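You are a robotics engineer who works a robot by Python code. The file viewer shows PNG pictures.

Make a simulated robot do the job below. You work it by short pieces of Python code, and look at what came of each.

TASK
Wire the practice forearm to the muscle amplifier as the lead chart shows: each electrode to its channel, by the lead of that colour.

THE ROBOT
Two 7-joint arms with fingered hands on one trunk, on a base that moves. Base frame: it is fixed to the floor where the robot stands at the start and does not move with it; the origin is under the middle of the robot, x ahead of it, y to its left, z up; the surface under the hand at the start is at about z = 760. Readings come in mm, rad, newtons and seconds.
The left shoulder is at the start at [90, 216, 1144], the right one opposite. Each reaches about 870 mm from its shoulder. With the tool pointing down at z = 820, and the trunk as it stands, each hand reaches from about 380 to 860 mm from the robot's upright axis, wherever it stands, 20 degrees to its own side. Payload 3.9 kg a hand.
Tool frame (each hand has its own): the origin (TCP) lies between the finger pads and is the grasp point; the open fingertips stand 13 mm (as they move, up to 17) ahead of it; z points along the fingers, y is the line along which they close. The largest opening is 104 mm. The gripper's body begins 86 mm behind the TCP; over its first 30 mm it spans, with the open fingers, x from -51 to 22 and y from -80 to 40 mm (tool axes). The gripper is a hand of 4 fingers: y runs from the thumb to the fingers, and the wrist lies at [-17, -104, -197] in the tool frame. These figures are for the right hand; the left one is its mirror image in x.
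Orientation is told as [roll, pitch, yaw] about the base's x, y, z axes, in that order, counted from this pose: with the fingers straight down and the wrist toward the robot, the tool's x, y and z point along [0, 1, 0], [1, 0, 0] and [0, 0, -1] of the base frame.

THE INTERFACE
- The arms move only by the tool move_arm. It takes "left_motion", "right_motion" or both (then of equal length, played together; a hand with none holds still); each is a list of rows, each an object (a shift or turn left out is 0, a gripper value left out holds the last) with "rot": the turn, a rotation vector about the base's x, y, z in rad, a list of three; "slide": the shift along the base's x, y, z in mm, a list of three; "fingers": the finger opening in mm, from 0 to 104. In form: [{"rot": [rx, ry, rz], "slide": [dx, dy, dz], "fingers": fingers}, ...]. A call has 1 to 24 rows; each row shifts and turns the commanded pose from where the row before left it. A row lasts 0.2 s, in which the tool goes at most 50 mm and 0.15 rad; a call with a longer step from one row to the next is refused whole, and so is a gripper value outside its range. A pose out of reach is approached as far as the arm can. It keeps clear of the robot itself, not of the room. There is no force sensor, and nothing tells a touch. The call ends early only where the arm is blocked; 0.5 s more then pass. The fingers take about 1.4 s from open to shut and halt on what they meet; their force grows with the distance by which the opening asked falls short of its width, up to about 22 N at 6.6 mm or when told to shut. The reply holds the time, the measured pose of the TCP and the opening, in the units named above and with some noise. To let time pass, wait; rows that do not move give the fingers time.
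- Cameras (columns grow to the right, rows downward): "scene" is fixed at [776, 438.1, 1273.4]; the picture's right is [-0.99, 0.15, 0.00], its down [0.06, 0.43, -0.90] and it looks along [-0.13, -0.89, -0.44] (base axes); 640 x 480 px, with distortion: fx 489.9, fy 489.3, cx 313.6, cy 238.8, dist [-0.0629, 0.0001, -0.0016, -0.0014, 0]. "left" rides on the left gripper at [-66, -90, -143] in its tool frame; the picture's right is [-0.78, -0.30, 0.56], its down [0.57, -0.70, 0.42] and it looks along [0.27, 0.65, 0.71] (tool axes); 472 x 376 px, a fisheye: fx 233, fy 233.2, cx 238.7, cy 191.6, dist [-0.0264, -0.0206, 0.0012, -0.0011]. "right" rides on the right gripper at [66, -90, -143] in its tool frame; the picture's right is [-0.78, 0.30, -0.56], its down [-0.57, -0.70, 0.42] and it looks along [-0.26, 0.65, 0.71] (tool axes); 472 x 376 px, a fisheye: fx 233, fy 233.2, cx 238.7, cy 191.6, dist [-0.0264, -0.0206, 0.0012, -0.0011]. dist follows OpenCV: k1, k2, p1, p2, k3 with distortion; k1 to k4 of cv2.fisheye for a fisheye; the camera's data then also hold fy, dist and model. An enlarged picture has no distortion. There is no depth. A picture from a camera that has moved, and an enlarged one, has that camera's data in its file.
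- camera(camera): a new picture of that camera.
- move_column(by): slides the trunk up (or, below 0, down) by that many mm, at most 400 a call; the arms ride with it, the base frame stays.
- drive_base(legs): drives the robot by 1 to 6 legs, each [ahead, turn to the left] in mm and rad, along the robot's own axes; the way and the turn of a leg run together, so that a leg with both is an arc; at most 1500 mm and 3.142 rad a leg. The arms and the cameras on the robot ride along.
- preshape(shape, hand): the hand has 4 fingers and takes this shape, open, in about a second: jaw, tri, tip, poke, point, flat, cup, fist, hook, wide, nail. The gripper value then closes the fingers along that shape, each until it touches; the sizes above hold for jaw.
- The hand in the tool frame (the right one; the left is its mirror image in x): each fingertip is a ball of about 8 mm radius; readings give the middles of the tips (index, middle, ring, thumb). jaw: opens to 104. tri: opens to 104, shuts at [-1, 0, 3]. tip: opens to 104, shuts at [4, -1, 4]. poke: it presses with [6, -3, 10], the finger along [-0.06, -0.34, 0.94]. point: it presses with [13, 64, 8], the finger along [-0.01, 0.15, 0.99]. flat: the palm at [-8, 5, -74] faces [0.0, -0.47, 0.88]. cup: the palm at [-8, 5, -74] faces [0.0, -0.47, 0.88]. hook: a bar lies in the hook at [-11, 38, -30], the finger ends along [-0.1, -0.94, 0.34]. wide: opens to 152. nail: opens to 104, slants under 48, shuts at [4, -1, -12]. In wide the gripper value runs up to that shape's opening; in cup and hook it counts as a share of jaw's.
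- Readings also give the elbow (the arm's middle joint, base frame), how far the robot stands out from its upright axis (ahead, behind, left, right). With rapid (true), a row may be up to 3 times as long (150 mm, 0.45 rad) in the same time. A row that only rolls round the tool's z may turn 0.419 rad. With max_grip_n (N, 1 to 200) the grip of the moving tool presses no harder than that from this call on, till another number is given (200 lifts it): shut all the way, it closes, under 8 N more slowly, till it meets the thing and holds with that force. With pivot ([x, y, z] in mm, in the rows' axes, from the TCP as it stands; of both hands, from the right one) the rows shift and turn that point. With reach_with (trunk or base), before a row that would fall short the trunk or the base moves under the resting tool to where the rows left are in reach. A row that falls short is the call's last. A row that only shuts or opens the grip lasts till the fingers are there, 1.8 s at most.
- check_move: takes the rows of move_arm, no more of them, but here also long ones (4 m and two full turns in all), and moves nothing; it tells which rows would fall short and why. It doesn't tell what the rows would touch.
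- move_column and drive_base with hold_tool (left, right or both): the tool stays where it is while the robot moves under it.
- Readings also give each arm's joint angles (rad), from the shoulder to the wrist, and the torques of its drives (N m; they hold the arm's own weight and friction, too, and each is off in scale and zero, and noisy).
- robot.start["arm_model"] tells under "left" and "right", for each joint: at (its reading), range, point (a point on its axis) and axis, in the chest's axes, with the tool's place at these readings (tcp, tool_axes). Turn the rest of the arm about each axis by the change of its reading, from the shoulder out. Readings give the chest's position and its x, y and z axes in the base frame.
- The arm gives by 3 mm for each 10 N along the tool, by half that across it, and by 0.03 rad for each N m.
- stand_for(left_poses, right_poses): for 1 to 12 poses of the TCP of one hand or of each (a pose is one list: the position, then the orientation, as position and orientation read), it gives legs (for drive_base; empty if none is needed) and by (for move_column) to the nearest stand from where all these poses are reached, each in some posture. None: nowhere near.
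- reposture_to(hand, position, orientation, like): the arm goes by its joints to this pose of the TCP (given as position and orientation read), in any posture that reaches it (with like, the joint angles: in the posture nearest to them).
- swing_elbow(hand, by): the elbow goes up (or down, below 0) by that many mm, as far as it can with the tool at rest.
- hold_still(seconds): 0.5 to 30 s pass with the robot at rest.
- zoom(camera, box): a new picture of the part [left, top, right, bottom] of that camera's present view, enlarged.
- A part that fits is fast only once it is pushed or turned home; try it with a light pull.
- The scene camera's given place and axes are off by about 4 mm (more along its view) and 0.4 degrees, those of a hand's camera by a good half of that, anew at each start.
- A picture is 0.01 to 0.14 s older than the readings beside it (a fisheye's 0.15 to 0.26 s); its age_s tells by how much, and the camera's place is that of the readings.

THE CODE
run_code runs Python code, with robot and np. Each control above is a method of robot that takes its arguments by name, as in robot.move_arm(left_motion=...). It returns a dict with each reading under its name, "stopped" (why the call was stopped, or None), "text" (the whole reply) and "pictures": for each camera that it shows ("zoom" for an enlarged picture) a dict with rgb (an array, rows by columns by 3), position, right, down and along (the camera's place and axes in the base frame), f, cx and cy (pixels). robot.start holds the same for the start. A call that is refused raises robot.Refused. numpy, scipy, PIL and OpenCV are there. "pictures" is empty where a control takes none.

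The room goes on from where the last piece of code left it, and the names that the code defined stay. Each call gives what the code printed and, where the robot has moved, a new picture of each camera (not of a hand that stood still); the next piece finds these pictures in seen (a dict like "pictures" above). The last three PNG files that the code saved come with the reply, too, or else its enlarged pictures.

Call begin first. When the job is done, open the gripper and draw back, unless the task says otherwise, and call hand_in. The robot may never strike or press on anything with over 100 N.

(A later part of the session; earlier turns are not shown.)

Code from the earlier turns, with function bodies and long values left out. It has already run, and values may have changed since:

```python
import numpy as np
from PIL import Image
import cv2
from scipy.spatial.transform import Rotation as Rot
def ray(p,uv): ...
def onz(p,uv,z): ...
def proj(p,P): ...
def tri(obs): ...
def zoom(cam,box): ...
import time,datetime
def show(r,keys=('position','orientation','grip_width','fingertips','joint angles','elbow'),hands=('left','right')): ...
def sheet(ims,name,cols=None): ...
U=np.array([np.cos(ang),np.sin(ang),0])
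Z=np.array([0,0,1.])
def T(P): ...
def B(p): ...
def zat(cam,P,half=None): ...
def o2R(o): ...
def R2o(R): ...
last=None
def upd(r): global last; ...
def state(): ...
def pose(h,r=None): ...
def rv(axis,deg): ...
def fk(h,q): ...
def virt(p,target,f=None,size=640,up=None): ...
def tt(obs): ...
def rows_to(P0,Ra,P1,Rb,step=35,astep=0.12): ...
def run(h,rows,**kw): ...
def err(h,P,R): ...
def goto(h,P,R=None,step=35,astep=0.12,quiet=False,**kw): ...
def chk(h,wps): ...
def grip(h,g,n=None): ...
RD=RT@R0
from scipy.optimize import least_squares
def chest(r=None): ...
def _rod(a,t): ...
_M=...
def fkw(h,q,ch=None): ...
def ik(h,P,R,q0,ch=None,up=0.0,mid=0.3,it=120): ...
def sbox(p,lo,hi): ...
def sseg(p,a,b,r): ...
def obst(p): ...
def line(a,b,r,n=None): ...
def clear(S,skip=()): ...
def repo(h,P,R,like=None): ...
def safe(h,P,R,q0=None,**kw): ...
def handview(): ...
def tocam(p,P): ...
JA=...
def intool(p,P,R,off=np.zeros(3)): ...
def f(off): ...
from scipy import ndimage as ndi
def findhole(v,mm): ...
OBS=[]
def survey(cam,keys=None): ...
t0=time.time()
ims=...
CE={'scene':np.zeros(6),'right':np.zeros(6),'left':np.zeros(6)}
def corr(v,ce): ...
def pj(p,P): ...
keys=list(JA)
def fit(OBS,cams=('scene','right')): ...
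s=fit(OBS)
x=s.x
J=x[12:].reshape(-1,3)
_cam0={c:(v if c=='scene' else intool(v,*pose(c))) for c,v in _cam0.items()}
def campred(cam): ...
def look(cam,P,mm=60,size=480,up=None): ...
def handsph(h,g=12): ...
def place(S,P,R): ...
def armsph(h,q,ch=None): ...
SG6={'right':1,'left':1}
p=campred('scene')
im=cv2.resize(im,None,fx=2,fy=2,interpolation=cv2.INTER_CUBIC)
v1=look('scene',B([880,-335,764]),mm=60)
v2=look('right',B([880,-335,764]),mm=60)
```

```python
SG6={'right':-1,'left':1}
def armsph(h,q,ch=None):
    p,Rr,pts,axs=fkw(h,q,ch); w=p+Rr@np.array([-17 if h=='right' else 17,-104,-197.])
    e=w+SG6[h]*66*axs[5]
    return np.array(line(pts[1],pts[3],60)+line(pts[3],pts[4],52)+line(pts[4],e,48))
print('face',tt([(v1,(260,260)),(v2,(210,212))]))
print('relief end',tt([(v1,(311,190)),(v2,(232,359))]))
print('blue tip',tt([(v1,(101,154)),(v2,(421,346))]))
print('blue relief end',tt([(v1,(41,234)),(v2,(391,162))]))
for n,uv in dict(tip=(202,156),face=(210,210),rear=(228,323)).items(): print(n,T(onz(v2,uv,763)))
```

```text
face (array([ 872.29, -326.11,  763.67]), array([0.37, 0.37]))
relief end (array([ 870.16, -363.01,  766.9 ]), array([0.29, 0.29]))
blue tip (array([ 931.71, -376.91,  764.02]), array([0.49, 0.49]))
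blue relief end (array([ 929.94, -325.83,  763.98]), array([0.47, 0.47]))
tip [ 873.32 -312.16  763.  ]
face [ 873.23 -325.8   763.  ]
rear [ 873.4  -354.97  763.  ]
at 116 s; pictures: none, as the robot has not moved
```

```python
TZ=758.0
def gframe(h):
    s=1 if h=='right' else -1
    it=np.array([s*8.2,13.2,3.8]);th=np.array([s*0.2,-14.4,3.0]);G=(it+th)/2;p=(it-th)/np.linalg.norm(it-th)
    z=Z-p*(Z@p);z/=np.linalg.norm(z);x=np.cross(p,z)
    return G,p,z,s*x   # grip point, pinch axis, forward, index side
def dtool(h,a):
    G,p,z,xi=gframe(h); a=np.radians(a); return np.cos(a)*z-np.sin(a)*xi
def hpose(h,Gw,d,pw,a,Gt=None,dt=None):
    G,p,z,xi=gframe(h); dt=dtool(h,a) if dt is None else dt; G=G if Gt is None else Gt
    d=np.array(d,float)/np.linalg.norm(d); pw=np.array(pw,float); pw=pw-d*(pw@d); pw/=np.linalg.norm(pw)
    p=p-dt*(p@dt); p/=np.linalg.norm(p)
    R=np.stack([d,pw,np.cross(d,pw)],1)@np.stack([dt,p,np.cross(dt,p)],1).T
    return np.array(Gw)-R@G,R
def az(deg): return B([np.cos(np.radians(deg)),np.sin(np.radians(deg)),0])
def ev(h,P,R,g=12,q0=None,ch=None,up=0.0,pr=True):
    S,tips=handsph(h,g); q,e=ik(h,P,R,q0 if q0 is not None else last[h+'_joint angles'],ch=ch,mid=0.1,up=up)
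    c1=clear(place(S,P,R)); c2=clear(armsph(h,q,ch))
    if pr: print('q',q,'e',round(e,1),'hand',c1,'arm',c2[:2])
    return q,e,c1,c2
def pathchk(h,wps,g=12,n=6):
    P0,Ra=pose(h); S,tips=handsph(h,g); q=last[h+'_joint angles']; worst=[(1e9,''),(1e9,'')]; we=0
    for P,R in wps:
        w=Rot.from_matrix(R@Ra.T).as_rotvec()
        for t in np.linspace(0,1,n+1)[1:]:
            Pp=P0+(P-P0)*t; Rp=Rot.from_rotvec(w*t).as_matrix()@Ra
            q,e=ik(h,Pp,Rp,q,mid=0.05,it=40); we=max(we,e)
            worst[0]=min(worst[0],clear(place(S,Pp,Rp))[0]); worst[1]=min(worst[1],clear(armsph(h,q))[0])
        P0,Ra=P,R
    print('path: hand',worst[0],'arm',worst[1],'ik',round(we,1),'q',q); return worst,we
Gw=B([872.8,-326-19,TZ+8.5]); Pg,Rg=hpose('right',Gw,az(90),az(0),-60)
ev('right',Pg,Rg,26)
pathchk('right',[(Pg+[0,0,120],Rg),(Pg+[0,0,20],Rg)],26)
chk('right',[(Pg+[0,0,120],Rg),(Pg,Rg)])
```

```text
q [ 0.84  0.59 -0.68  0.48  1.56 -0.64  0.05] e 4.5 hand [(6.0, 'table'), (60.3, 'knob'), (87.5, 'wall')] arm [(126.3, 'knob'), (154.2, 'rack')]
path: hand (26.0, 'table') arm (137.3, 'knob') ik 0.0 q [ 0.93  0.76 -1.18  0.65  1.95 -0.51  0.16]
every row is in reach
right fingertips at the last pose, as now bent (base frame): [[672.0, -674.0, 767.0], [637.0, -699.0, 803.0], [621.0, -712.0, 801.0], [645.0, -662.0, 768.0]]
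at 118 s; pictures: scene
```

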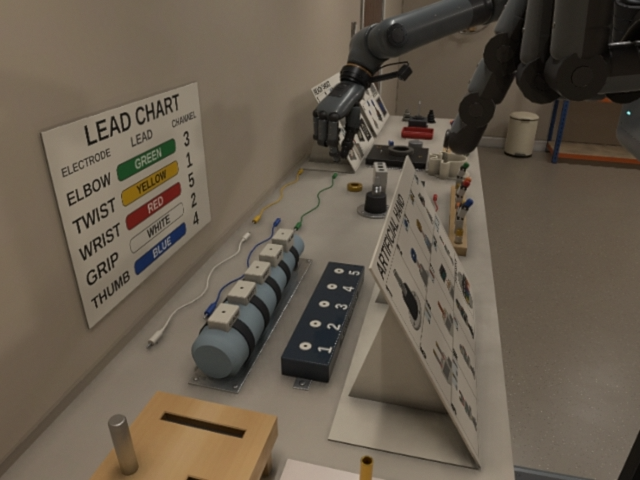

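```python
r=upd(robot.drive_base(legs=[[45,0]])); show(r,hands=[])
r=upd(robot.move_column(by=-40)); show(r,hands=[]); print(T(r['chest position']))
def jackcheck(cam,ks):
    out=[]
    for k in ks:
        v=look(cam,B(JA[k]),mm=18,size=180); res=findhole(v,18)
        if res is not None: e=T(onz(v,res[0],JA[k][2]))-JA[k]; print(cam,k,'seen minus map',e); out.append(e)
    return out
state(); jackcheck('right',[5,3])
grip('right',26,200)
pathchk('right',[(Pg+[0,0,120],Rg),(Pg+[0,0,20],Rg)],26)
goto('right',Pg+[0,0,120],Rg); goto('right',Pg+[0,0,20],Rg); state()
v1=look('scene',Gw,mm=50); v2=look('right',Gw,mm=50); sheet([v1,v2],'a.png')
```

```text
t 121.9 stopped None base [181.0, -74.9, -0.411] chest [180.5, -78.9, 1239.9]
t 123.2 stopped None base [180.8, -74.8, -0.411] chest [179.6, -78.7, 1201.7]
[ 196.09    0.37 1201.7 ]
right 5 seen minus map [-0.81 -0.49  0.  ]
right 3 seen minus map [-0.86 -1.14  0.  ]
right grip 25.9 [[9.1, 20.7, 4.9], [-12.0, -3.8, -45.8], [-29.8, -7.1, -53.9], [0.3, -22.0, 2.6]]
path: hand (26.0, 'table') arm (119.6, 'knob') ik 0.0 q [ 0.98  1.13 -1.49  1.26  1.75 -0.29  0.66]
right at [ 871.1  -351.06  888.2 ] err [ 1.01  0.73 -0.87] 0.28 elbow [ 457.88 -454.6  1238.  ] q [1.318, 1.328, -1.768, 1.491, 1.834, -0.323, 0.771]
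right at [ 872.46 -348.94  787.3 ] err [-0.35 -1.39  0.03] 0.18 elbow [ 477.54 -434.48 1171.1 ] q [1.075, 1.126, -1.634, 1.243, 1.927, -0.248, 0.564]
at 132 s; pictures: scene, right, left, a.png
```

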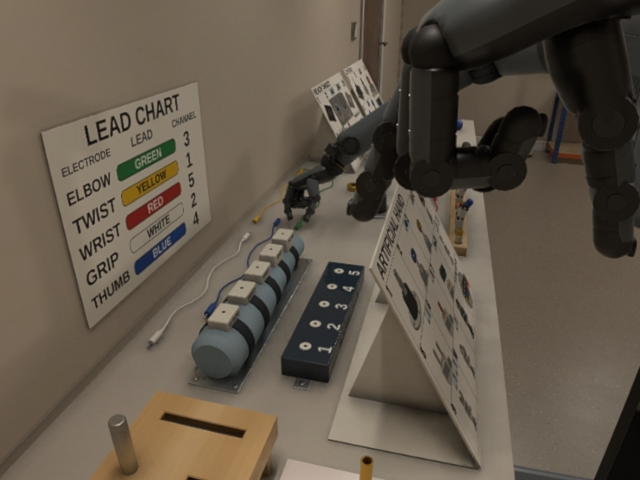

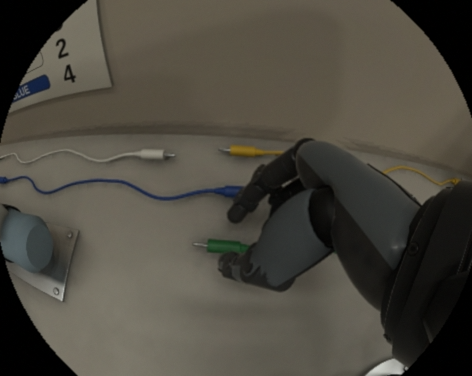

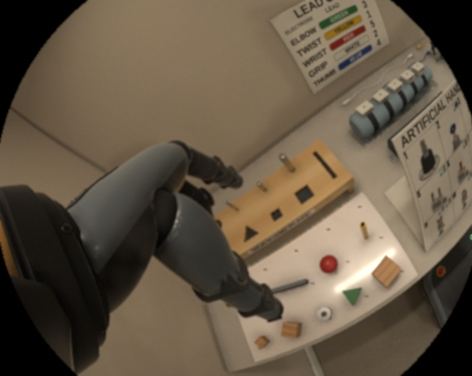

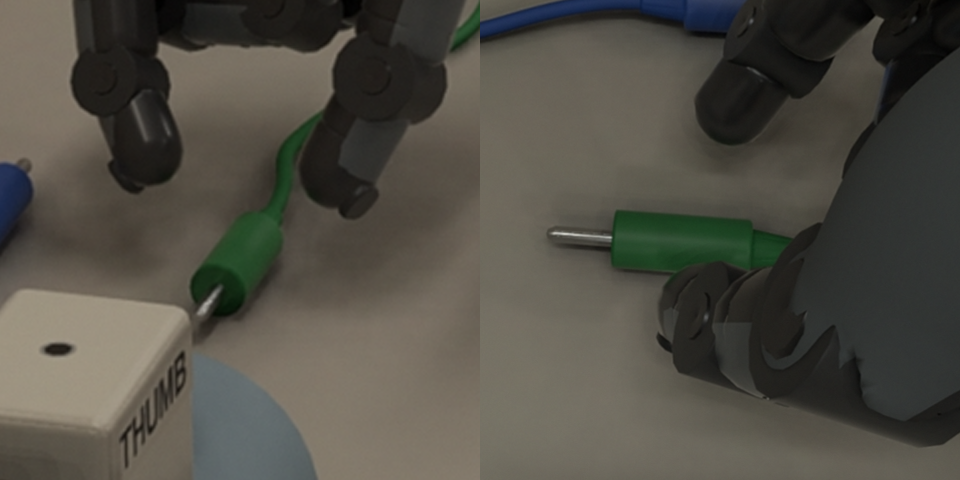

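```python
def rel(h,d,w=None,n=1,**kw):
    d=np.array(d,float)/n; w=np.zeros(3) if w is None else np.array(w,float)/n
    return run(h,[{'slide':d.tolist(),'rot':w.tolist()}]*n,**kw)
e,_=err('right',Pg,Rg); rel('right',e,n=4); print(T(pose('right')[0]),T(Pg),last['right_fingertips'],last['right_joint torques'])
a1=look('scene',Gw,mm=40)
grip('right',0,12)
a2=look('scene',Gw,mm=40); a3=look('right',Gw,mm=40)
rel('right',[0,0,30],n=4); print(last['right_grip_width'],last['right_fingertips'])
a4=look('scene',Gw+[0,0,30],mm=40); a5=look('right',Gw+[0,0,30],mm=40)
sheet([a1,a2,a3,a4,a5],'a.png',3)
```

```text
[ 873.71 -351.77  770.9 ] [ 872.11 -350.33  767.33] [[7.5, 18.6, 3.4], [-12.0, -3.8, -45.8], [-29.8, -7.1, -53.9], [0.3, -22.0, 2.6]] [12.96, 8.84, 3.56, -2.19, -0.21, 0.22, -0.46]
right grip 0.0 [[7.4, 6.8, 4.9], [-12.0, -3.8, -45.8], [-29.8, -7.1, -53.9], [0.5, -15.5, 4.6]]
0.0 [[7.1, 1.3, 2.9], [-11.3, -3.0, -54.9], [-29.7, -4.8, -62.4], [-1.0, -7.6, 2.0]]
at 139 s; pictures: scene, right, a.png
```

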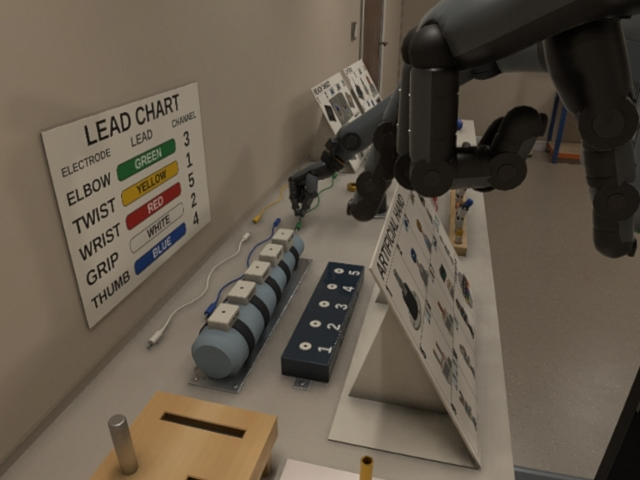

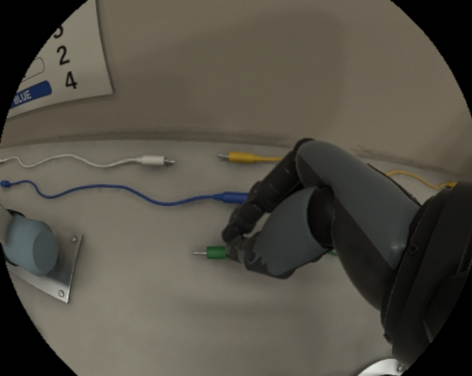

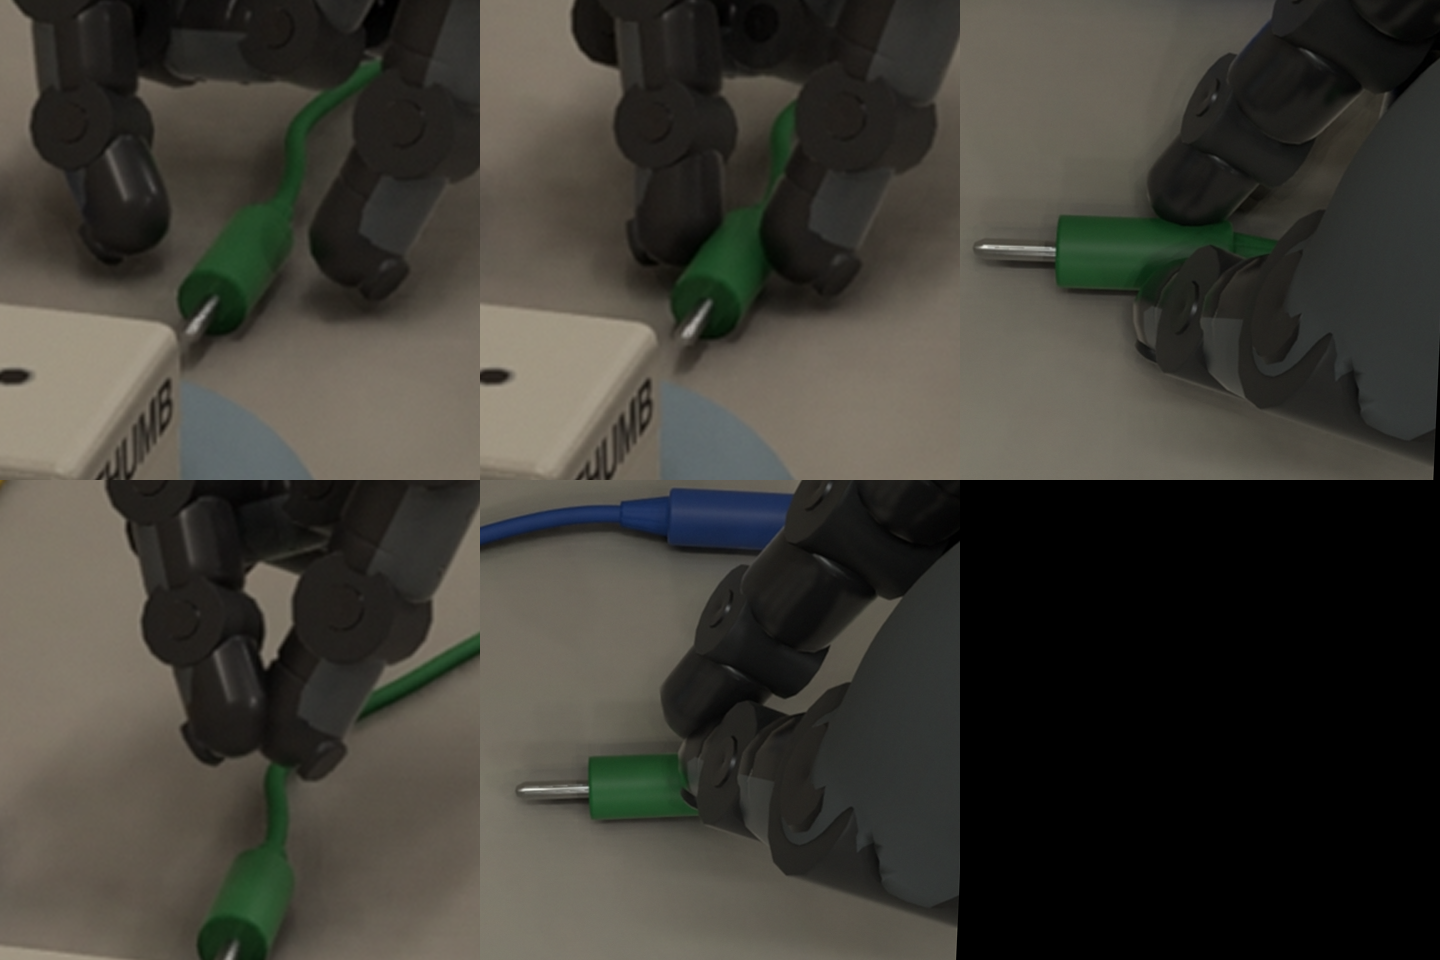

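```python
rel('right',[0,0,40],n=2)
upd(robot.preshape(shape='nail',hand='right')); grip('right',24,200)
v2=look('right',B([873,-335,765]),mm=45); v1=look('scene',B([873,-335,765]),mm=45)
P,R=pose('right'); v3=look('scene',P+R@[0,0,-25],mm=45);v4=look('right',P+R@[0,0,-20],mm=45)
sheet([v1,v2,v3,v4],'a.png',2)
```

```text
right grip 23.4 [[9.3, 17.2, -12.2], [-11.2, -3.9, -46.5], [-29.8, -6.9, -55.3], [0.2, -20.5, -14.0]]
at 147 s; pictures: scene, right, a.png
```

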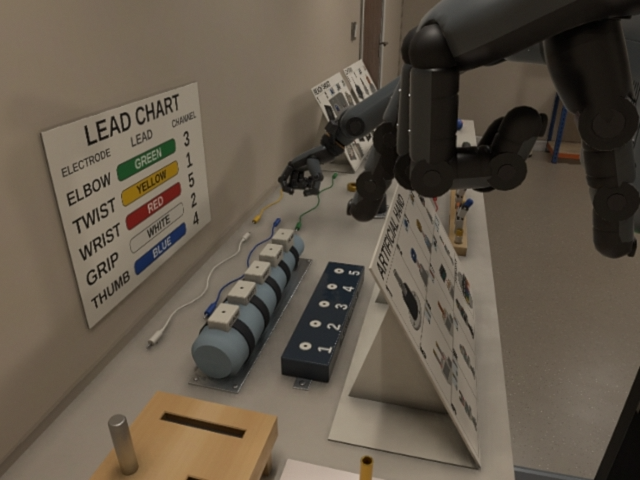

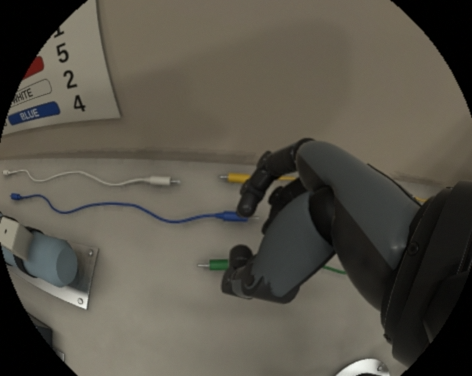

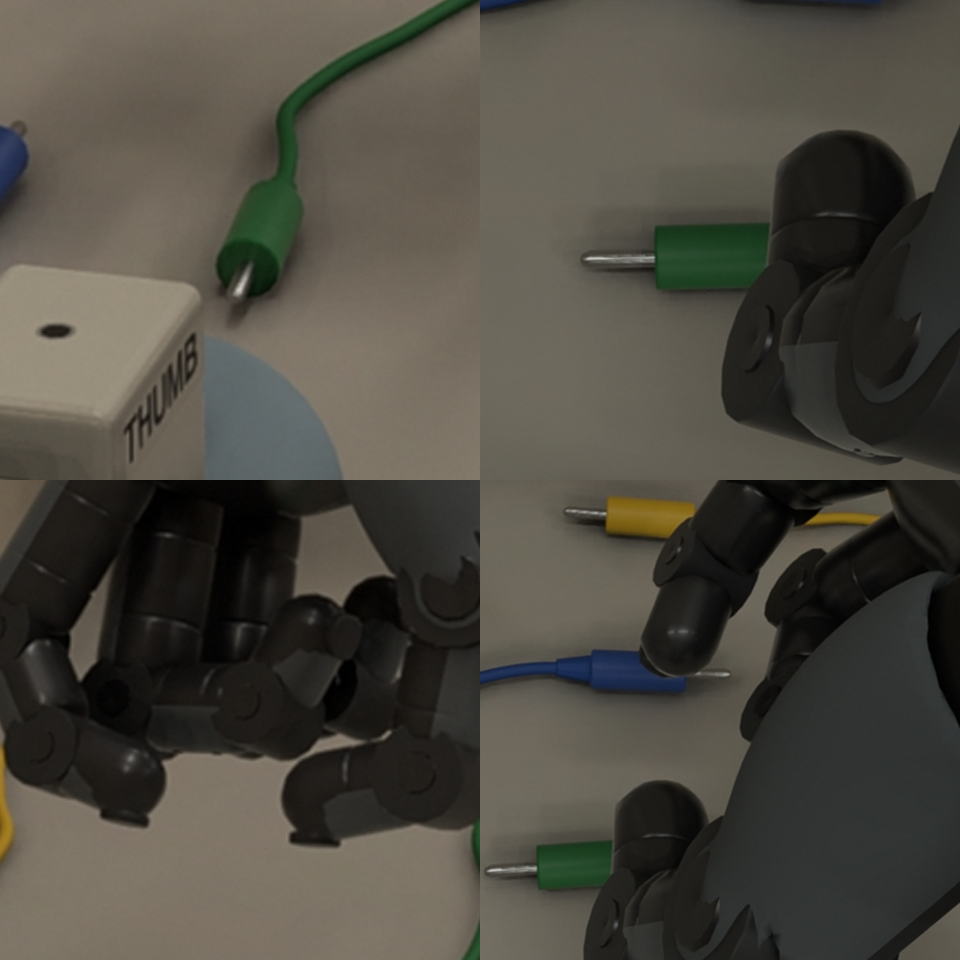

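```python
print(tt([(v1,(238,297)),(v2,(102,260))]),tt([(v1,(248,268)),(v2,(176,258))]))
tip=onz(v2,(102,260),765); face=onz(v2,(176,258),765); b2=onz(v2,(285,256),765); print(T(tip),T(face),T(b2))
d=(tip-b2)/np.linalg.norm(tip-b2); print(np.degrees(np.arctan2(T(d)[1],T(d)[0])))
SHAPE={'right':'nail','left':'tip'}
def gframe(h):
    s=1 if h=='right' else -1
    if SHAPE[h]=='nail': it=np.array([s*8.0,12.0,-12.7]);th=np.array([s*0.7,-14.3,-13.6])
    else: it=np.array([s*8.2,13.2,3.8]);th=np.array([s*0.2,-14.4,3.0])
    G=(it+th)/2;p=(it-th)/np.linalg.norm(it-th)
    z=Z-p*(Z@p);z/=np.linalg.norm(z);x=np.cross(p,z)
    return G,p,z,s*x
Gw=face-d*18; Gw[2]=768.5
Pg,Rg=hpose('right',Gw,d,U,-90); ev('right',Pg,Rg)
goto('right',Pg+[0,0,50],Rg); goto('right',Pg+[0,0,8],Rg); state()
a1=look('scene',Gw,mm=40); a2=look('right',Gw,mm=40)
e,_=err('right',Pg,Rg); rel('right',e,n=4); print(T(pose('right')[0]),T(Pg),last['right_fingertips'],last['right_joint torques'])
a3=look('scene',Gw,mm=40)
grip('right',0,5)
a4=look('scene',Gw,mm=40); a5=look('right',Gw,mm=40)
rel('right',[0,0,24],n=3); print(last['right_grip_width'],last['right_fingertips'])
a6=look('scene',Gw+[0,0,20],mm=40)
sheet([a1,a2,a3,a4,a5,a6],'a.png',3)
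```

```text
(array([ 866.08, -310.15,  765.53]), array([0.48, 0.48])) (array([ 868.14, -323.61,  765.02]), array([0.26, 0.26]))
[ 866.72 -309.97  765.  ] [ 868.41 -323.56  765.  ] [ 870.72 -343.58  765.  ]
96.78249024912746
q [ 0.95  1.07 -1.59  1.33  0.58 -0.48  1.42] e 0.0 hand [(-4.8, 'table'), (92.4, 'wall'), (116.0, 'arm')] arm [(100.0, 'table'), (117.8, 'knob')]
right at [ 870.81 -345.18  805.  ] err [ 0.64 -0.67  0.36] 0.44 elbow [ 476.21 -435.93 1190.4 ] q [1.194, 1.175, -1.841, 1.48, 0.63, -0.464, 1.529]
right at [ 870.09 -344.3   762.9 ] err [ 1.35 -1.56  0.46] 0.49 elbow [ 482.78 -429.76 1159.2 ] q [1.101, 1.087, -1.808, 1.363, 0.572, -0.436, 1.564]
[ 870.58 -346.16  756.7 ] [ 871.44 -345.85  755.36] [[8.7, 19.0, -12.3], [-11.2, -3.9, -46.5], [-30.7, -6.0, -54.9], [0.5, -19.4, -13.2]] [16.23, 8.85, 4.73, -2.61, -0.21, 0.08, -0.31]
right grip 6.9 [[7.9, 8.1, -11.5], [-10.5, -3.1, -50.0], [-29.7, -7.2, -58.9], [0.5, -14.2, -12.7]]
6.4 [[7.9, 8.1, -11.5], [-11.1, -3.4, -56.1], [-29.7, -5.8, -61.3], [-0.1, -14.4, -12.9]]
at 158 s; pictures: scene, right, a.png
```

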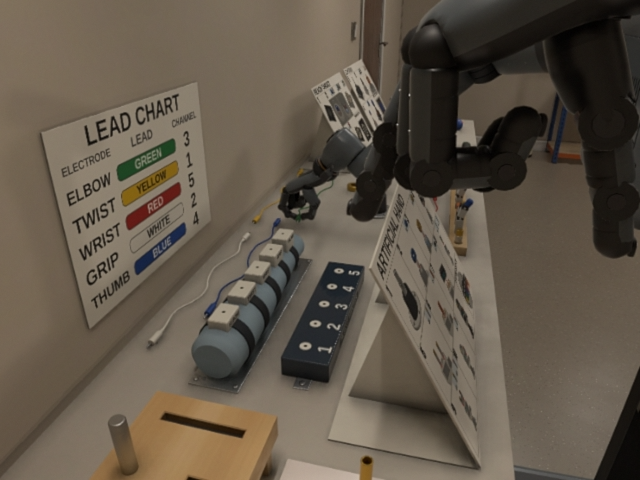

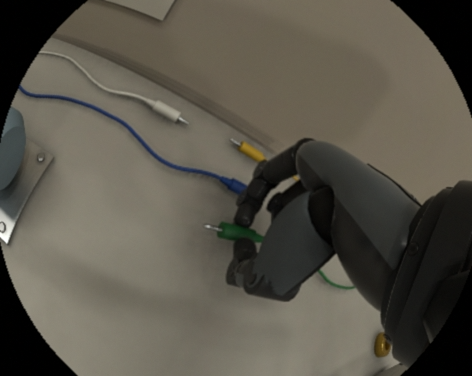

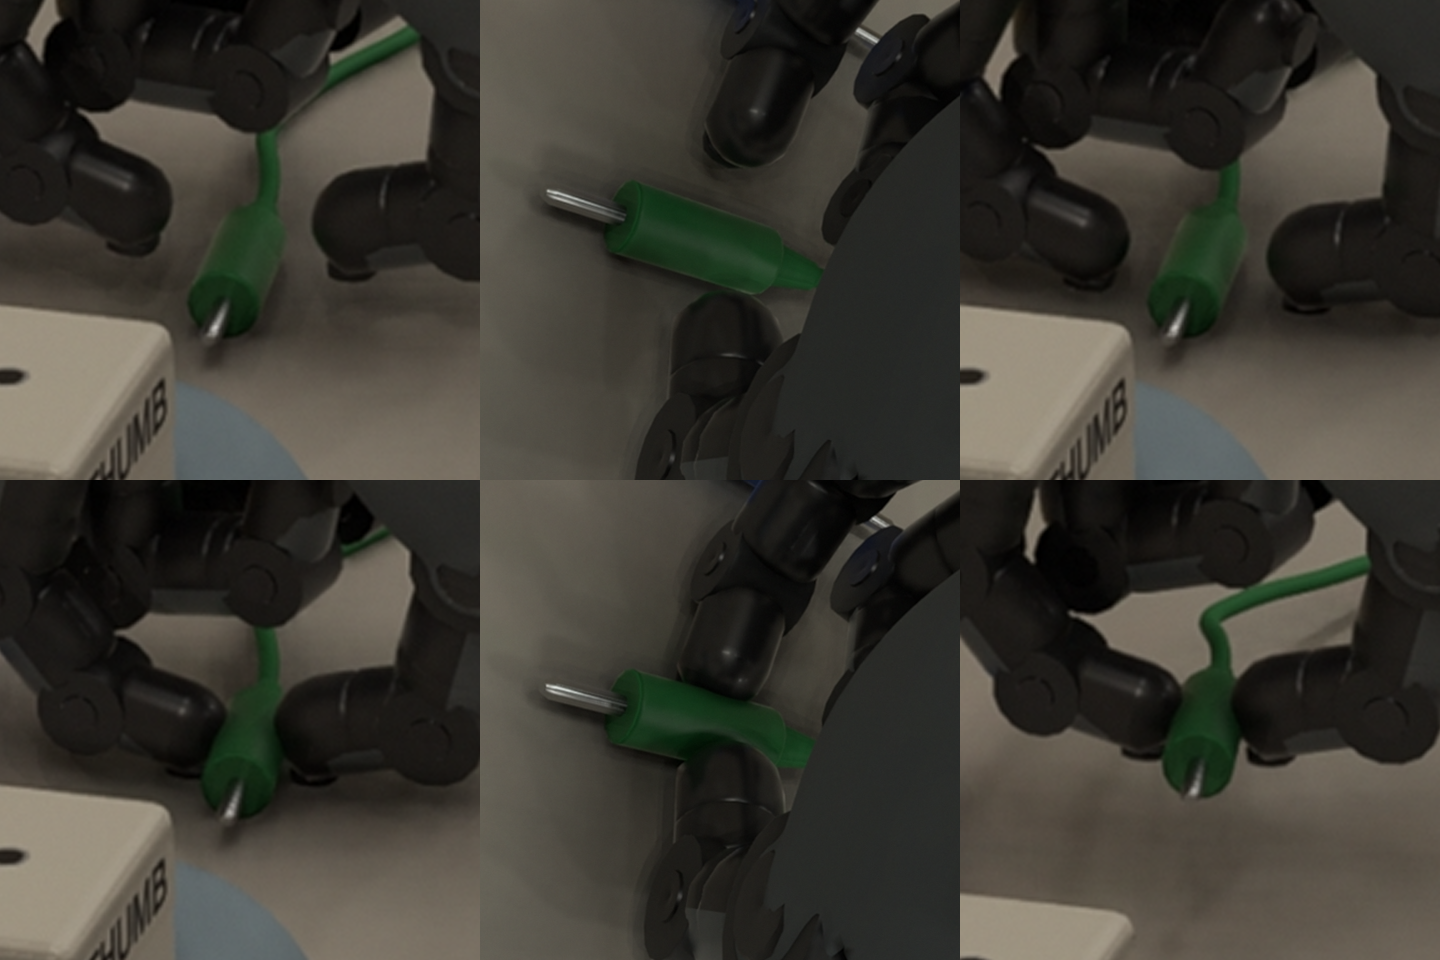

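```python
rel('right',[0,0,40],n=5); goto('right',B([860,-330,940]),step=15); state(); print(last['right_grip_width'],last['right_fingertips'])
P,R=pose('right'); G=P+R@gframe('right')[0]
a1=look('scene',G,mm=35); a2=look('right',G,mm=35); a3=look('scene',G+B([0,-100,-60]),mm=170)
sheet([a1,a2,a3],'a.png',3)
```

```text
right at [ 861.36 -330.44  940.5 ] err [-1.36  0.44 -0.5 ] 0.0 elbow [ 450.06 -450.73 1269.  ] q [1.463, 1.375, -1.845, 1.772, 0.927, -0.667, 1.307]
6.5 [[7.9, 8.1, -11.5], [-11.1, -3.4, -56.1], [-29.6, -5.9, -63.1], [0.6, -13.4, -14.1]]
at 166 s; pictures: scene, right, a.png
```

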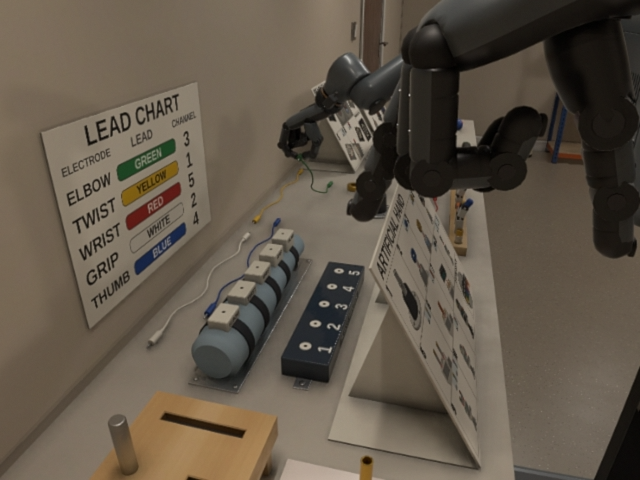

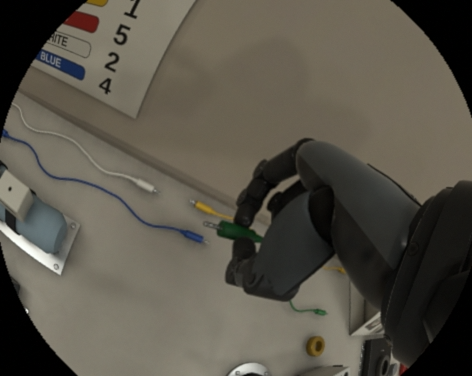

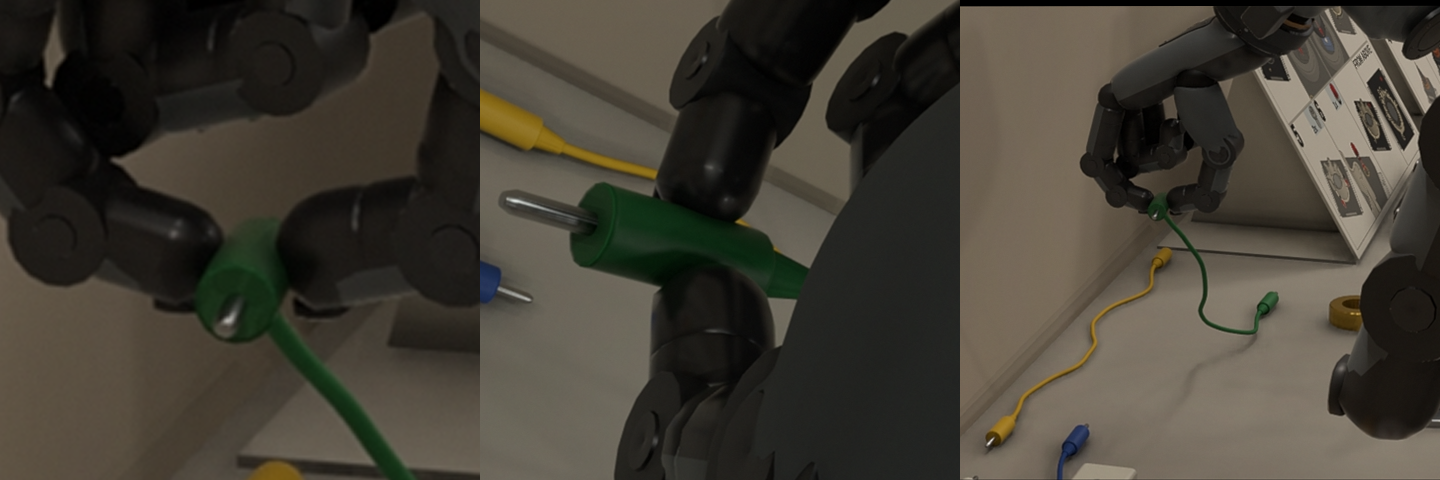

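```python
PL=12.3
def fitplug(obs,tip0,d0):
    d0=np.array(d0,float)/np.linalg.norm(d0); e1=np.cross(d0,[0.3,0.5,0.81]); e1/=np.linalg.norm(e1); e2=np.cross(d0,e1)
    def un(x):
        d=d0+x[3]*e1+x[4]*e2; return x[:3],d/np.linalg.norm(d)
    def f(x):
        t,d=un(x); res=[]
        for v,lab in obs:
            s=np.linalg.norm(t-v['position'])/v['f']
            for n,L,w in (('tip',0,1),('face',PL,0.7),('rear',PL+30,0.4),('relief',PL+40,0.4)):
                if n in lab: res+=list((pj(v,t-d*L)-lab[n])*s*w)
            for uv in lab.get('axis',[]):
                a=pj(v,t);b=pj(v,t-d*30);n=np.array([a[1]-b[1],b[0]-a[0]]);n/=np.linalg.norm(n); res.append((np.array(uv)-a)@n*s)
        return np.array(res+[x[3]*0.05,x[4]*0.05])
    s=least_squares(f,np.r_[tip0,0,0]); t,d=un(s.x); print('fit res',np.round(s.fun[:-2],1)); return t,d
def circ(c,d,r,n=36):
    e1=np.cross(d,[0.3,0.5,0.81]); e1/=np.linalg.norm(e1); e2=np.cross(d,e1)
    return [c+r*(np.cos(a)*e1+np.sin(a)*e2) for a in np.linspace(0,2*np.pi,n,endpoint=False)]
def draw(v,t=None,d=None,marks=(),gain=1.5,col=(255,0,255)):
    im=np.clip(v['rgb']*float(gain),0,255).astype(np.uint8)
    def dot(P,c):
        u=pj(v,P); cv2.circle(im,(int(round(u[0]*8)),int(round(u[1]*8))),7,c,-1,cv2.LINE_AA,3)
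    if t is not None:
        n=np.cross(d,t-v['position']); n/=np.linalg.norm(n)
        for P in circ(t-d*PL,d,6,24)+circ(t-d*(PL+30),d,6,24)+circ(t,(t-v['position'])/np.linalg.norm(t-v['position']),1.8,10): dot(P,col)
        for s_ in (-1,1):
            for L in np.arange(PL,PL+30,3): dot(t-d*L+s_*6*n,col)
    for P in marks: dot(P,(0,255,255))
    return im
def inhand(h,t,d):
    P,R=pose(h); tt_=R.T@(t-P); dt=R.T@d; G,p,z,xi=gframe(h); ft=np.array(last[h+'_fingertips']); M=(ft[0]+ft[3])/2
    s=(tt_-M)@dt; c=tt_-dt*s-M; nn=np.cross(dt,p); nn/=np.linalg.norm(nn)
    print('tip',tt_,'dir',dt,'a %.1f skew %.1f'%(np.degrees(np.arctan2(-dt@xi,dt@z)),np.degrees(np.arcsin(dt@p))),'pinch %.1f from face, off-line %.1f, along p %.1f'%(s-PL,c@nn,c@p))
    return tt_,dt
t,dd=fitplug([(a1,dict(tip=(226,326),face=(238,301))),(a2,dict(tip=(31,202),face=(113,225),axis=[(280,266)]))],G+d*30,d)
inhand('right',t,dd)
ims=[draw(a1,t,dd),draw(a2,t,dd)]
grip('right',0,12); upd(robot.hold_still(seconds=4)); print(last['right_grip_width'],last['right_fingertips'])
b1=look('scene',G,mm=35); b2=look('right',G,mm=35)
sheet(ims+[draw(b1,t,dd),draw(b2,t,dd)],'a.png',2)
```

```text
fit res [-0.3 -0.2 -0.4 -0.2 -0.1  0.5 -0.1  0.1 -0.1]
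tip [ 33.81 -13.01 -10.11] dir [ 0.94 -0.33  0.01] a -89.3 skew -3.9 pinch 19.0 from face, off-line 2.4, along p 0.1
right grip 4.7 [[7.9, 8.1, -11.5], [-11.4, -1.6, -55.8], [-30.7, -5.3, -63.4], [0.0, -13.0, -12.8]]
4.4 [[8.1, 6.9, -11.9], [-10.5, -3.1, -57.4], [-30.7, -5.3, -63.4], [0.0, -13.0, -12.8]]
at 173 s; pictures: scene, a.png
```

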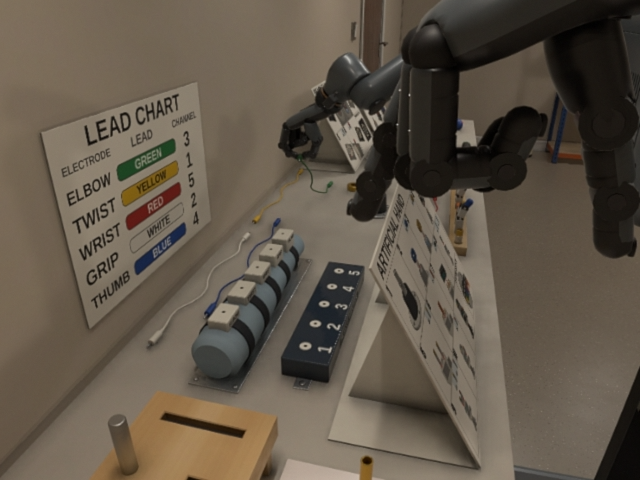

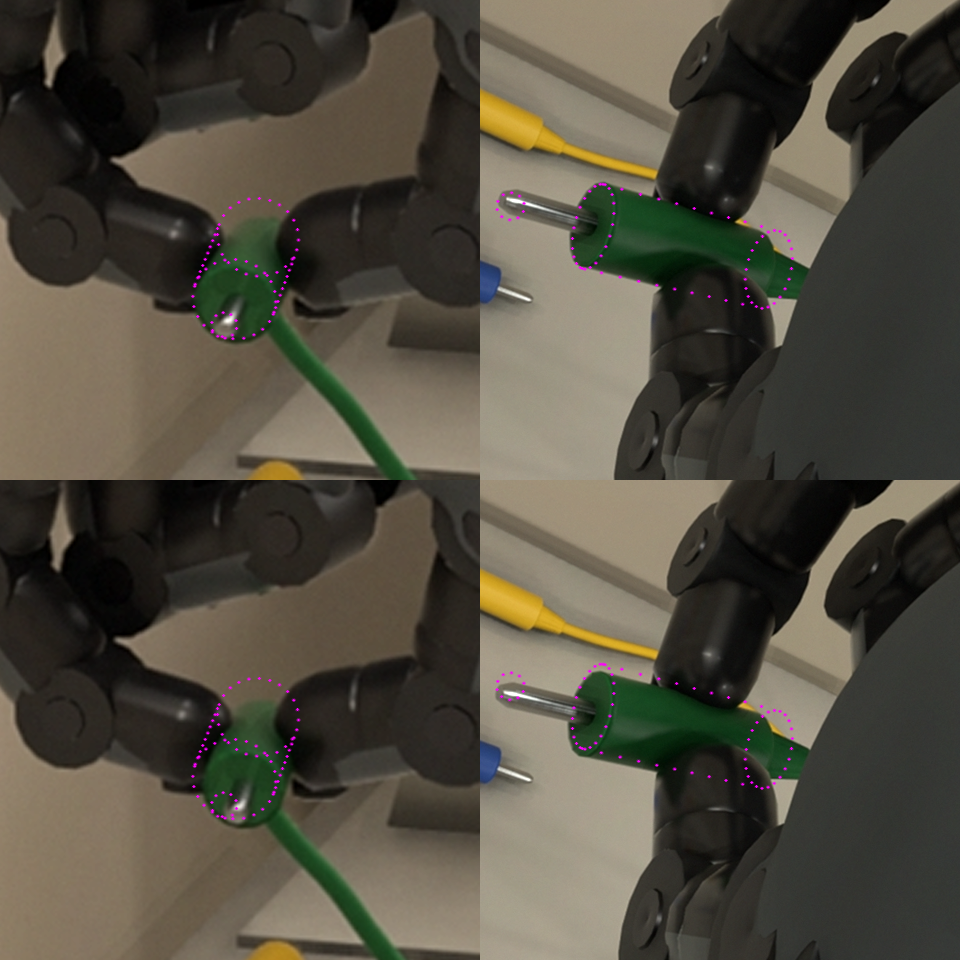

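```python
grip('right',0,8)
def hp(h,Gw,d,pw,a): return hpose(h,B(Gw),d,pw,a)
P1,R1=hp('right',[860,-420,1060],az(90)*np.cos(0.6)+Z*np.sin(0.6),U,-90)
P2,R2=hp('right',[850,-380,1300],az(90)*np.cos(1.2)+Z*np.sin(1.2),U,-90)
pathchk('right',[(P1,R1),(P2,R2)]); chk('right',[(P1,R1),(P2,R2)])
goto('right',P1,R1,step=15,astep=0.08); goto('right',P2,R2,step=15,astep=0.08)
upd(robot.hold_still(seconds=2)); print(last['right_grip_width'])
a1=look('scene',B([850,-400,950]),mm=120); upd(robot.hold_still(seconds=0.5)); a2=look('scene',B([850,-400,950]),mm=120)
sheet([a1,a2],'a.png')
```

```text
right grip 4.4 [[8.1, 6.9, -11.9], [-10.5, -3.1, -57.4], [-30.7, -5.3, -63.4], [0.0, -13.0, -12.8]]
path: hand (102.2, 'wall') arm (181.4, 'poster') ik 0.0 q [ 1.43  1.55 -1.06  1.17  2.53 -1.14  0.65]
every row is in reach
right fingertips at the last pose, as now bent (base frame): [[634.0, -692.0, 1301.0], [600.0, -729.0, 1303.0], [588.0, -737.0, 1289.0], [613.0, -684.0, 1300.0]]
right at [ 859.06 -415.26 1046.8 ] err [ 1.32 -1.03 -0.19] 0.25 elbow [ 404.76 -474.18 1287.4 ] q [1.45, 1.553, -1.587, 1.428, 2.211, -0.705, 0.417]
right at [ 851.18 -369.34 1292.3 ] err [-0.8  -0.04 -1.26] 0.27 elbow [ 400.85 -468.25 1314.9 ] q [1.59, 1.569, -1.293, 1.171, 2.627, -1.112, 0.606]
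4.5
at 187 s; pictures: scene, right, a.png
```

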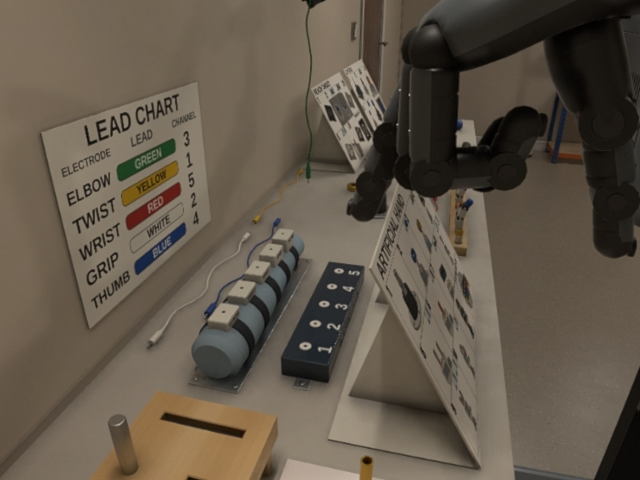

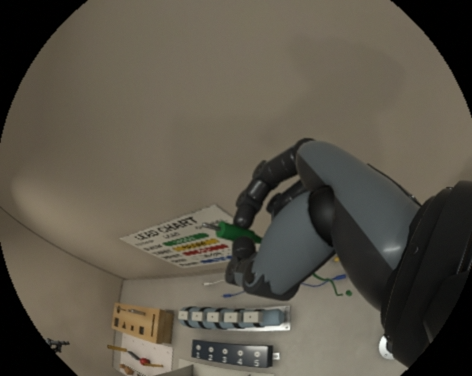

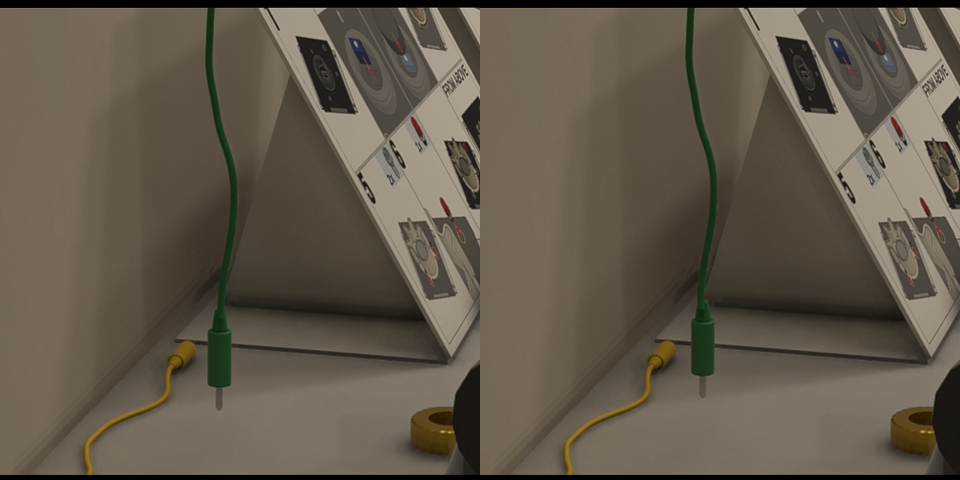

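```python
def sgo(h,P,R=None,n=None,vmax=25,amax=0.1,quiet=False,**kw):
    P0,Ra=pose(h); R=Ra if R is None else R
    d=np.array(P)-P0; w=Rot.from_matrix(R@Ra.T).as_rotvec()
    n=n or int(max(3,np.ceil(1.58*np.linalg.norm(d)/vmax),np.ceil(1.58*np.linalg.norm(w)/amax)))
    s=np.diff((1-np.cos(np.linspace(0,np.pi,n+1)))/2)
    if n>24:
        k=int(np.ceil(n/24))
        for i in range(k): 
            r=sgo(h,P0+d*(i+1)/k,Rot.from_rotvec(w*(i+1)/k).as_matrix()@Ra,n=min(24,int(np.ceil(n/k))),quiet=True if i<k-1 else quiet,**kw)
            if r['stopped']: break
        return r
    r=run(h,[{'slide':(d*a).tolist(),'rot':(w*a).tolist()} for a in s],**kw)
    e,a=err(h,P,R)
    if not quiet or np.linalg.norm(e)>3.5: print(h,'at',T(pose(h)[0]),'err',T(e),round(a,2),'elbow',T(r[h+'_elbow']),'q',r[h+'_joint angles'])
    return r
P3,R3=hp('right',[820,-30,1400],az(110)*np.cos(1.2)+Z*np.sin(1.2),az(20),-90)
pathchk('right',[(P3,R3)]); chk('right',[(P3,R3)])
def gframe(h):
    s=1 if h=='right' else -1
    if SHAPE[h]=='nail': it=np.array([s*8.0,12.0,-12.7]);th=np.array([s*0.7,-14.3,-13.6])
    elif SHAPE[h]=='tri': return np.array([-s*1.2,1.5,3.8]),np.array([0,1.,0]),Z.copy(),np.array([s*1.,0,0])
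    else: it=np.array([s*8.2,13.2,3.8]);th=np.array([s*0.2,-14.4,3.0])
    G=(it+th)/2;p=(it-th)/np.linalg.norm(it-th)
    z=Z-p*(Z@p);z/=np.linalg.norm(z);x=np.cross(p,z)
    return G,p,z,s*x
def handsph(h,g=12):
    o=(g-12)/2; sh=SHAPE[h]
    if sh=='nail':
        it=[8,12+o,-12.7];idp=[9.5,29+o,-18];ip=[11,42+o*0.7,-38];tt_=[0.5,-14.3-o,-13.6];ti=[1,-35-o,-15];tm=[2,-40-o*0.6,-50]
    else:
        it=[8.5,13.5+o,3.8];idp=[8.8,23+o*0.9,-9];ip=[10.4,31+o*0.55,-33];tt_=[0.3,-14.7-o,3.2];ti=[1,-24-o*0.8,-17];tm=[2,-33-o*0.45,-51]
    S=line(idp,ip,10)+line(ip,[12.8,31,-83],11); tips=line(it,idp,8)+line(tt_,ti,8)
    if sh=='tri':
        mp=[-12,34+o*0.55,-31];md=[-11,25+o*0.9,-8]; S+=line([-13,31,-83],mp,10.5)+line(mp,md,10); tips+=line([-10.6,13.2+o,4.4],md,8)
    else: S+=line([-13,31,-83],[-13,33,-30],10.5)+line([-13,33,-30],[-11,4,-31],10)+line([-11,4,-31],[-12,-4,-46],8)
    S+=line([-38,26,-83],[-36,28,-36],10.5)+line([-36,28,-36],[-32,0,-38],10)
    S+=line(ti,tm,10.5)+line(tm,[2,-20,-88],16)
    for xx in (8,-13,-34): S+=line([xx,22,-88],[-17+(xx+13)*0.8,-45,-125],16)
    S+=line([-17,-57,-135],[-17,-68,-149],37)+line([-17,-85,-172],[-17,-104,-197],52)
    S+=line([20,-62,-140],[66,-95,-152],9)+[np.array([71,-99,-156,23.])]
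    S=np.array(S);tips=np.array(tips)
    if h=='left': S[:,0]*=-1; tips[:,0]*=-1
    return S,tips
SHAPE['left']='tri'
for a in (0,15,30):
  for yaw in (-60,-30,0):
    print(a,yaw,end=' '); ev('left',*hp('left',[820,-30,1010],-Z,az(yaw),a))
    print('   ELBOW',end=' '); ev('left',*hp('left',np.array(JA['ELBOW'])+[0,0,20],-Z,az(yaw),a))
```

```text
path: hand (114.9, 'wall') arm (234.9, 'wall') ik 0.0 q [ 1.77  1.15 -1.09  1.45  2.34 -0.97  1.11]
every row is in reach
right fingertips at the last pose, as now bent (base frame): [[747.0, -357.0, 1401.0], [727.0, -403.0, 1402.0], [719.0, -416.0, 1388.0], [725.0, -357.0, 1400.0]]
0 -60 q [-1.1   2.52  1.24  1.66  2.11 -0.49 -0.09] e 356.2 hand [(131.3, 'wall'), (147.9, 'elec'), (158.3, 'poster')] arm [(252.5, 'wall'), (256.2, 'poster')]
   ELBOW q [-1.1   2.52  0.97  1.45  2.81 -0.47 -1.1 ] e 324.3 hand [(16.9, 'elec'), (28.3, 'arm'), (89.7, 'poster')] arm [(210.4, 'wall'), (236.8, 'poster')]
0 -30 q [-1.1   2.52  1.16  1.83  1.3  -0.56  1.11] e 343.6 hand [(135.2, 'wall'), (148.1, 'elec'), (152.5, 'poster')] arm [(198.7, 'poster'), (282.4, 'wall')]
   ELBOW q [-1.1   2.52  0.7   1.69  0.62 -0.03  1.5 ] e 270.7 hand [(17.1, 'elec'), (30.3, 'arm'), (79.5, 'poster')] arm [(114.4, 'poster'), (189.3, 'wood')]
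0 0 q [-1.1   2.52  1.2   1.88  1.16 -0.94  1.73] e 392.7 hand [(143.0, 'wall'), (148.0, 'elec'), (158.0, 'poster')] arm [(196.8, 'poster'), (297.0, 'wall')]
   ELBOW q [-1.1   2.52  0.69  1.8   0.66 -0.44  1.99] e 271.0 hand [(19.1, 'elec'), (32.2, 'arm'), (79.6, 'poster')] arm [(79.5, 'poster'), (171.8, 'wood')]
15 -60 q [-1.1   2.52  1.24  1.43  2.68 -0.67 -0.49] e 399.9 hand [(111.7, 'wall'), (145.0, 'elec'), (157.1, 'arm')] arm [(217.7, 'wall'), (292.9, 'poster')]
   ELBOW q [-1.1   2.52  1.07  1.27  2.81 -0.78 -1.07] e 413.3 hand [(16.1, 'elec'), (29.2, 'arm'), (88.4, 'wood')] arm [(194.7, 'wall'), (290.7, 'poster')]
15 -30 q [-1.1   2.52  1.16  1.75  1.74 -0.38  0.81] e 326.2 hand [(124.5, 'wall'), (145.2, 'elec'), (157.6, 'arm')] arm [(215.7, 'poster'), (266.0, 'wall')]
   ELBOW q [-1.1   2.52  0.93  1.5   2.81 -0.31 -0.53] e 306.5 hand [(18.2, 'elec'), (30.7, 'arm'), (90.1, 'wood')] arm [(216.6, 'poster'), (218.1, 'wall')]
15 0 q [-1.1   2.52  1.12  1.89  1.07 -0.65  1.89] e 329.5 hand [(143.0, 'wall'), (145.0, 'elec'), (150.2, 'poster')] arm [(172.9, 'poster'), (276.3, 'gusset')]
   ELBOW q [-1.1   2.52  0.64  1.65 -0.04 -0.09  2.73] e 262.3 hand [(16.5, 'elec'), (29.5, 'arm'), (75.3, 'poster')] arm [(122.2, 'poster'), (182.1, 'wood')]
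30 -60 q [-1.1   2.52  1.31  1.27  2.81 -0.89 -0.57] e 458.0 hand [(88.0, 'wall'), (141.5, 'elec'), (153.8, 'arm')] arm [(208.4, 'wall'), (308.1, 'poster')]
   ELBOW q [-1.1   2.52  1.15  1.1   2.81 -1.04 -1.01] e 505.8 hand [(14.0, 'elec'), (26.5, 'arm'), (64.1, 'wood')] arm [(191.8, 'wall'), (306.2, 'poster')]
30 -30 q [-1.1   2.52  1.19  1.59  2.56 -0.37  0.14] e 338.1 hand [(115.1, 'wall'), (141.8, 'elec'), (154.2, 'arm')] arm [(237.2, 'wall'), (255.6, 'poster')]
   ELBOW q [-1.1   2.52  1.1   1.41  2.81 -0.52 -0.63] e 412.7 hand [(16.1, 'elec'), (27.8, 'arm'), (59.4, 'wood')] arm [(208.0, 'wall'), (269.9, 'poster')]
30 0 q [-1.1   2.52  0.99  1.87  0.75 -0.33  2.27] e 288.6 hand [(134.6, 'poster'), (141.5, 'elec'), (143.0, 'wall')] arm [(141.7, 'poster'), (246.8, 'gusset')]
   ELBOW q [-1.1   2.43  1.02  1.76 -0.53 -0.05  2.95] e 479.7 hand [(13.6, 'elec'), (26.2, 'arm'), (69.1, 'wood')] arm [(184.2, 'poster'), (263.3, 'wall')]
at 190 s; pictures: scene
```

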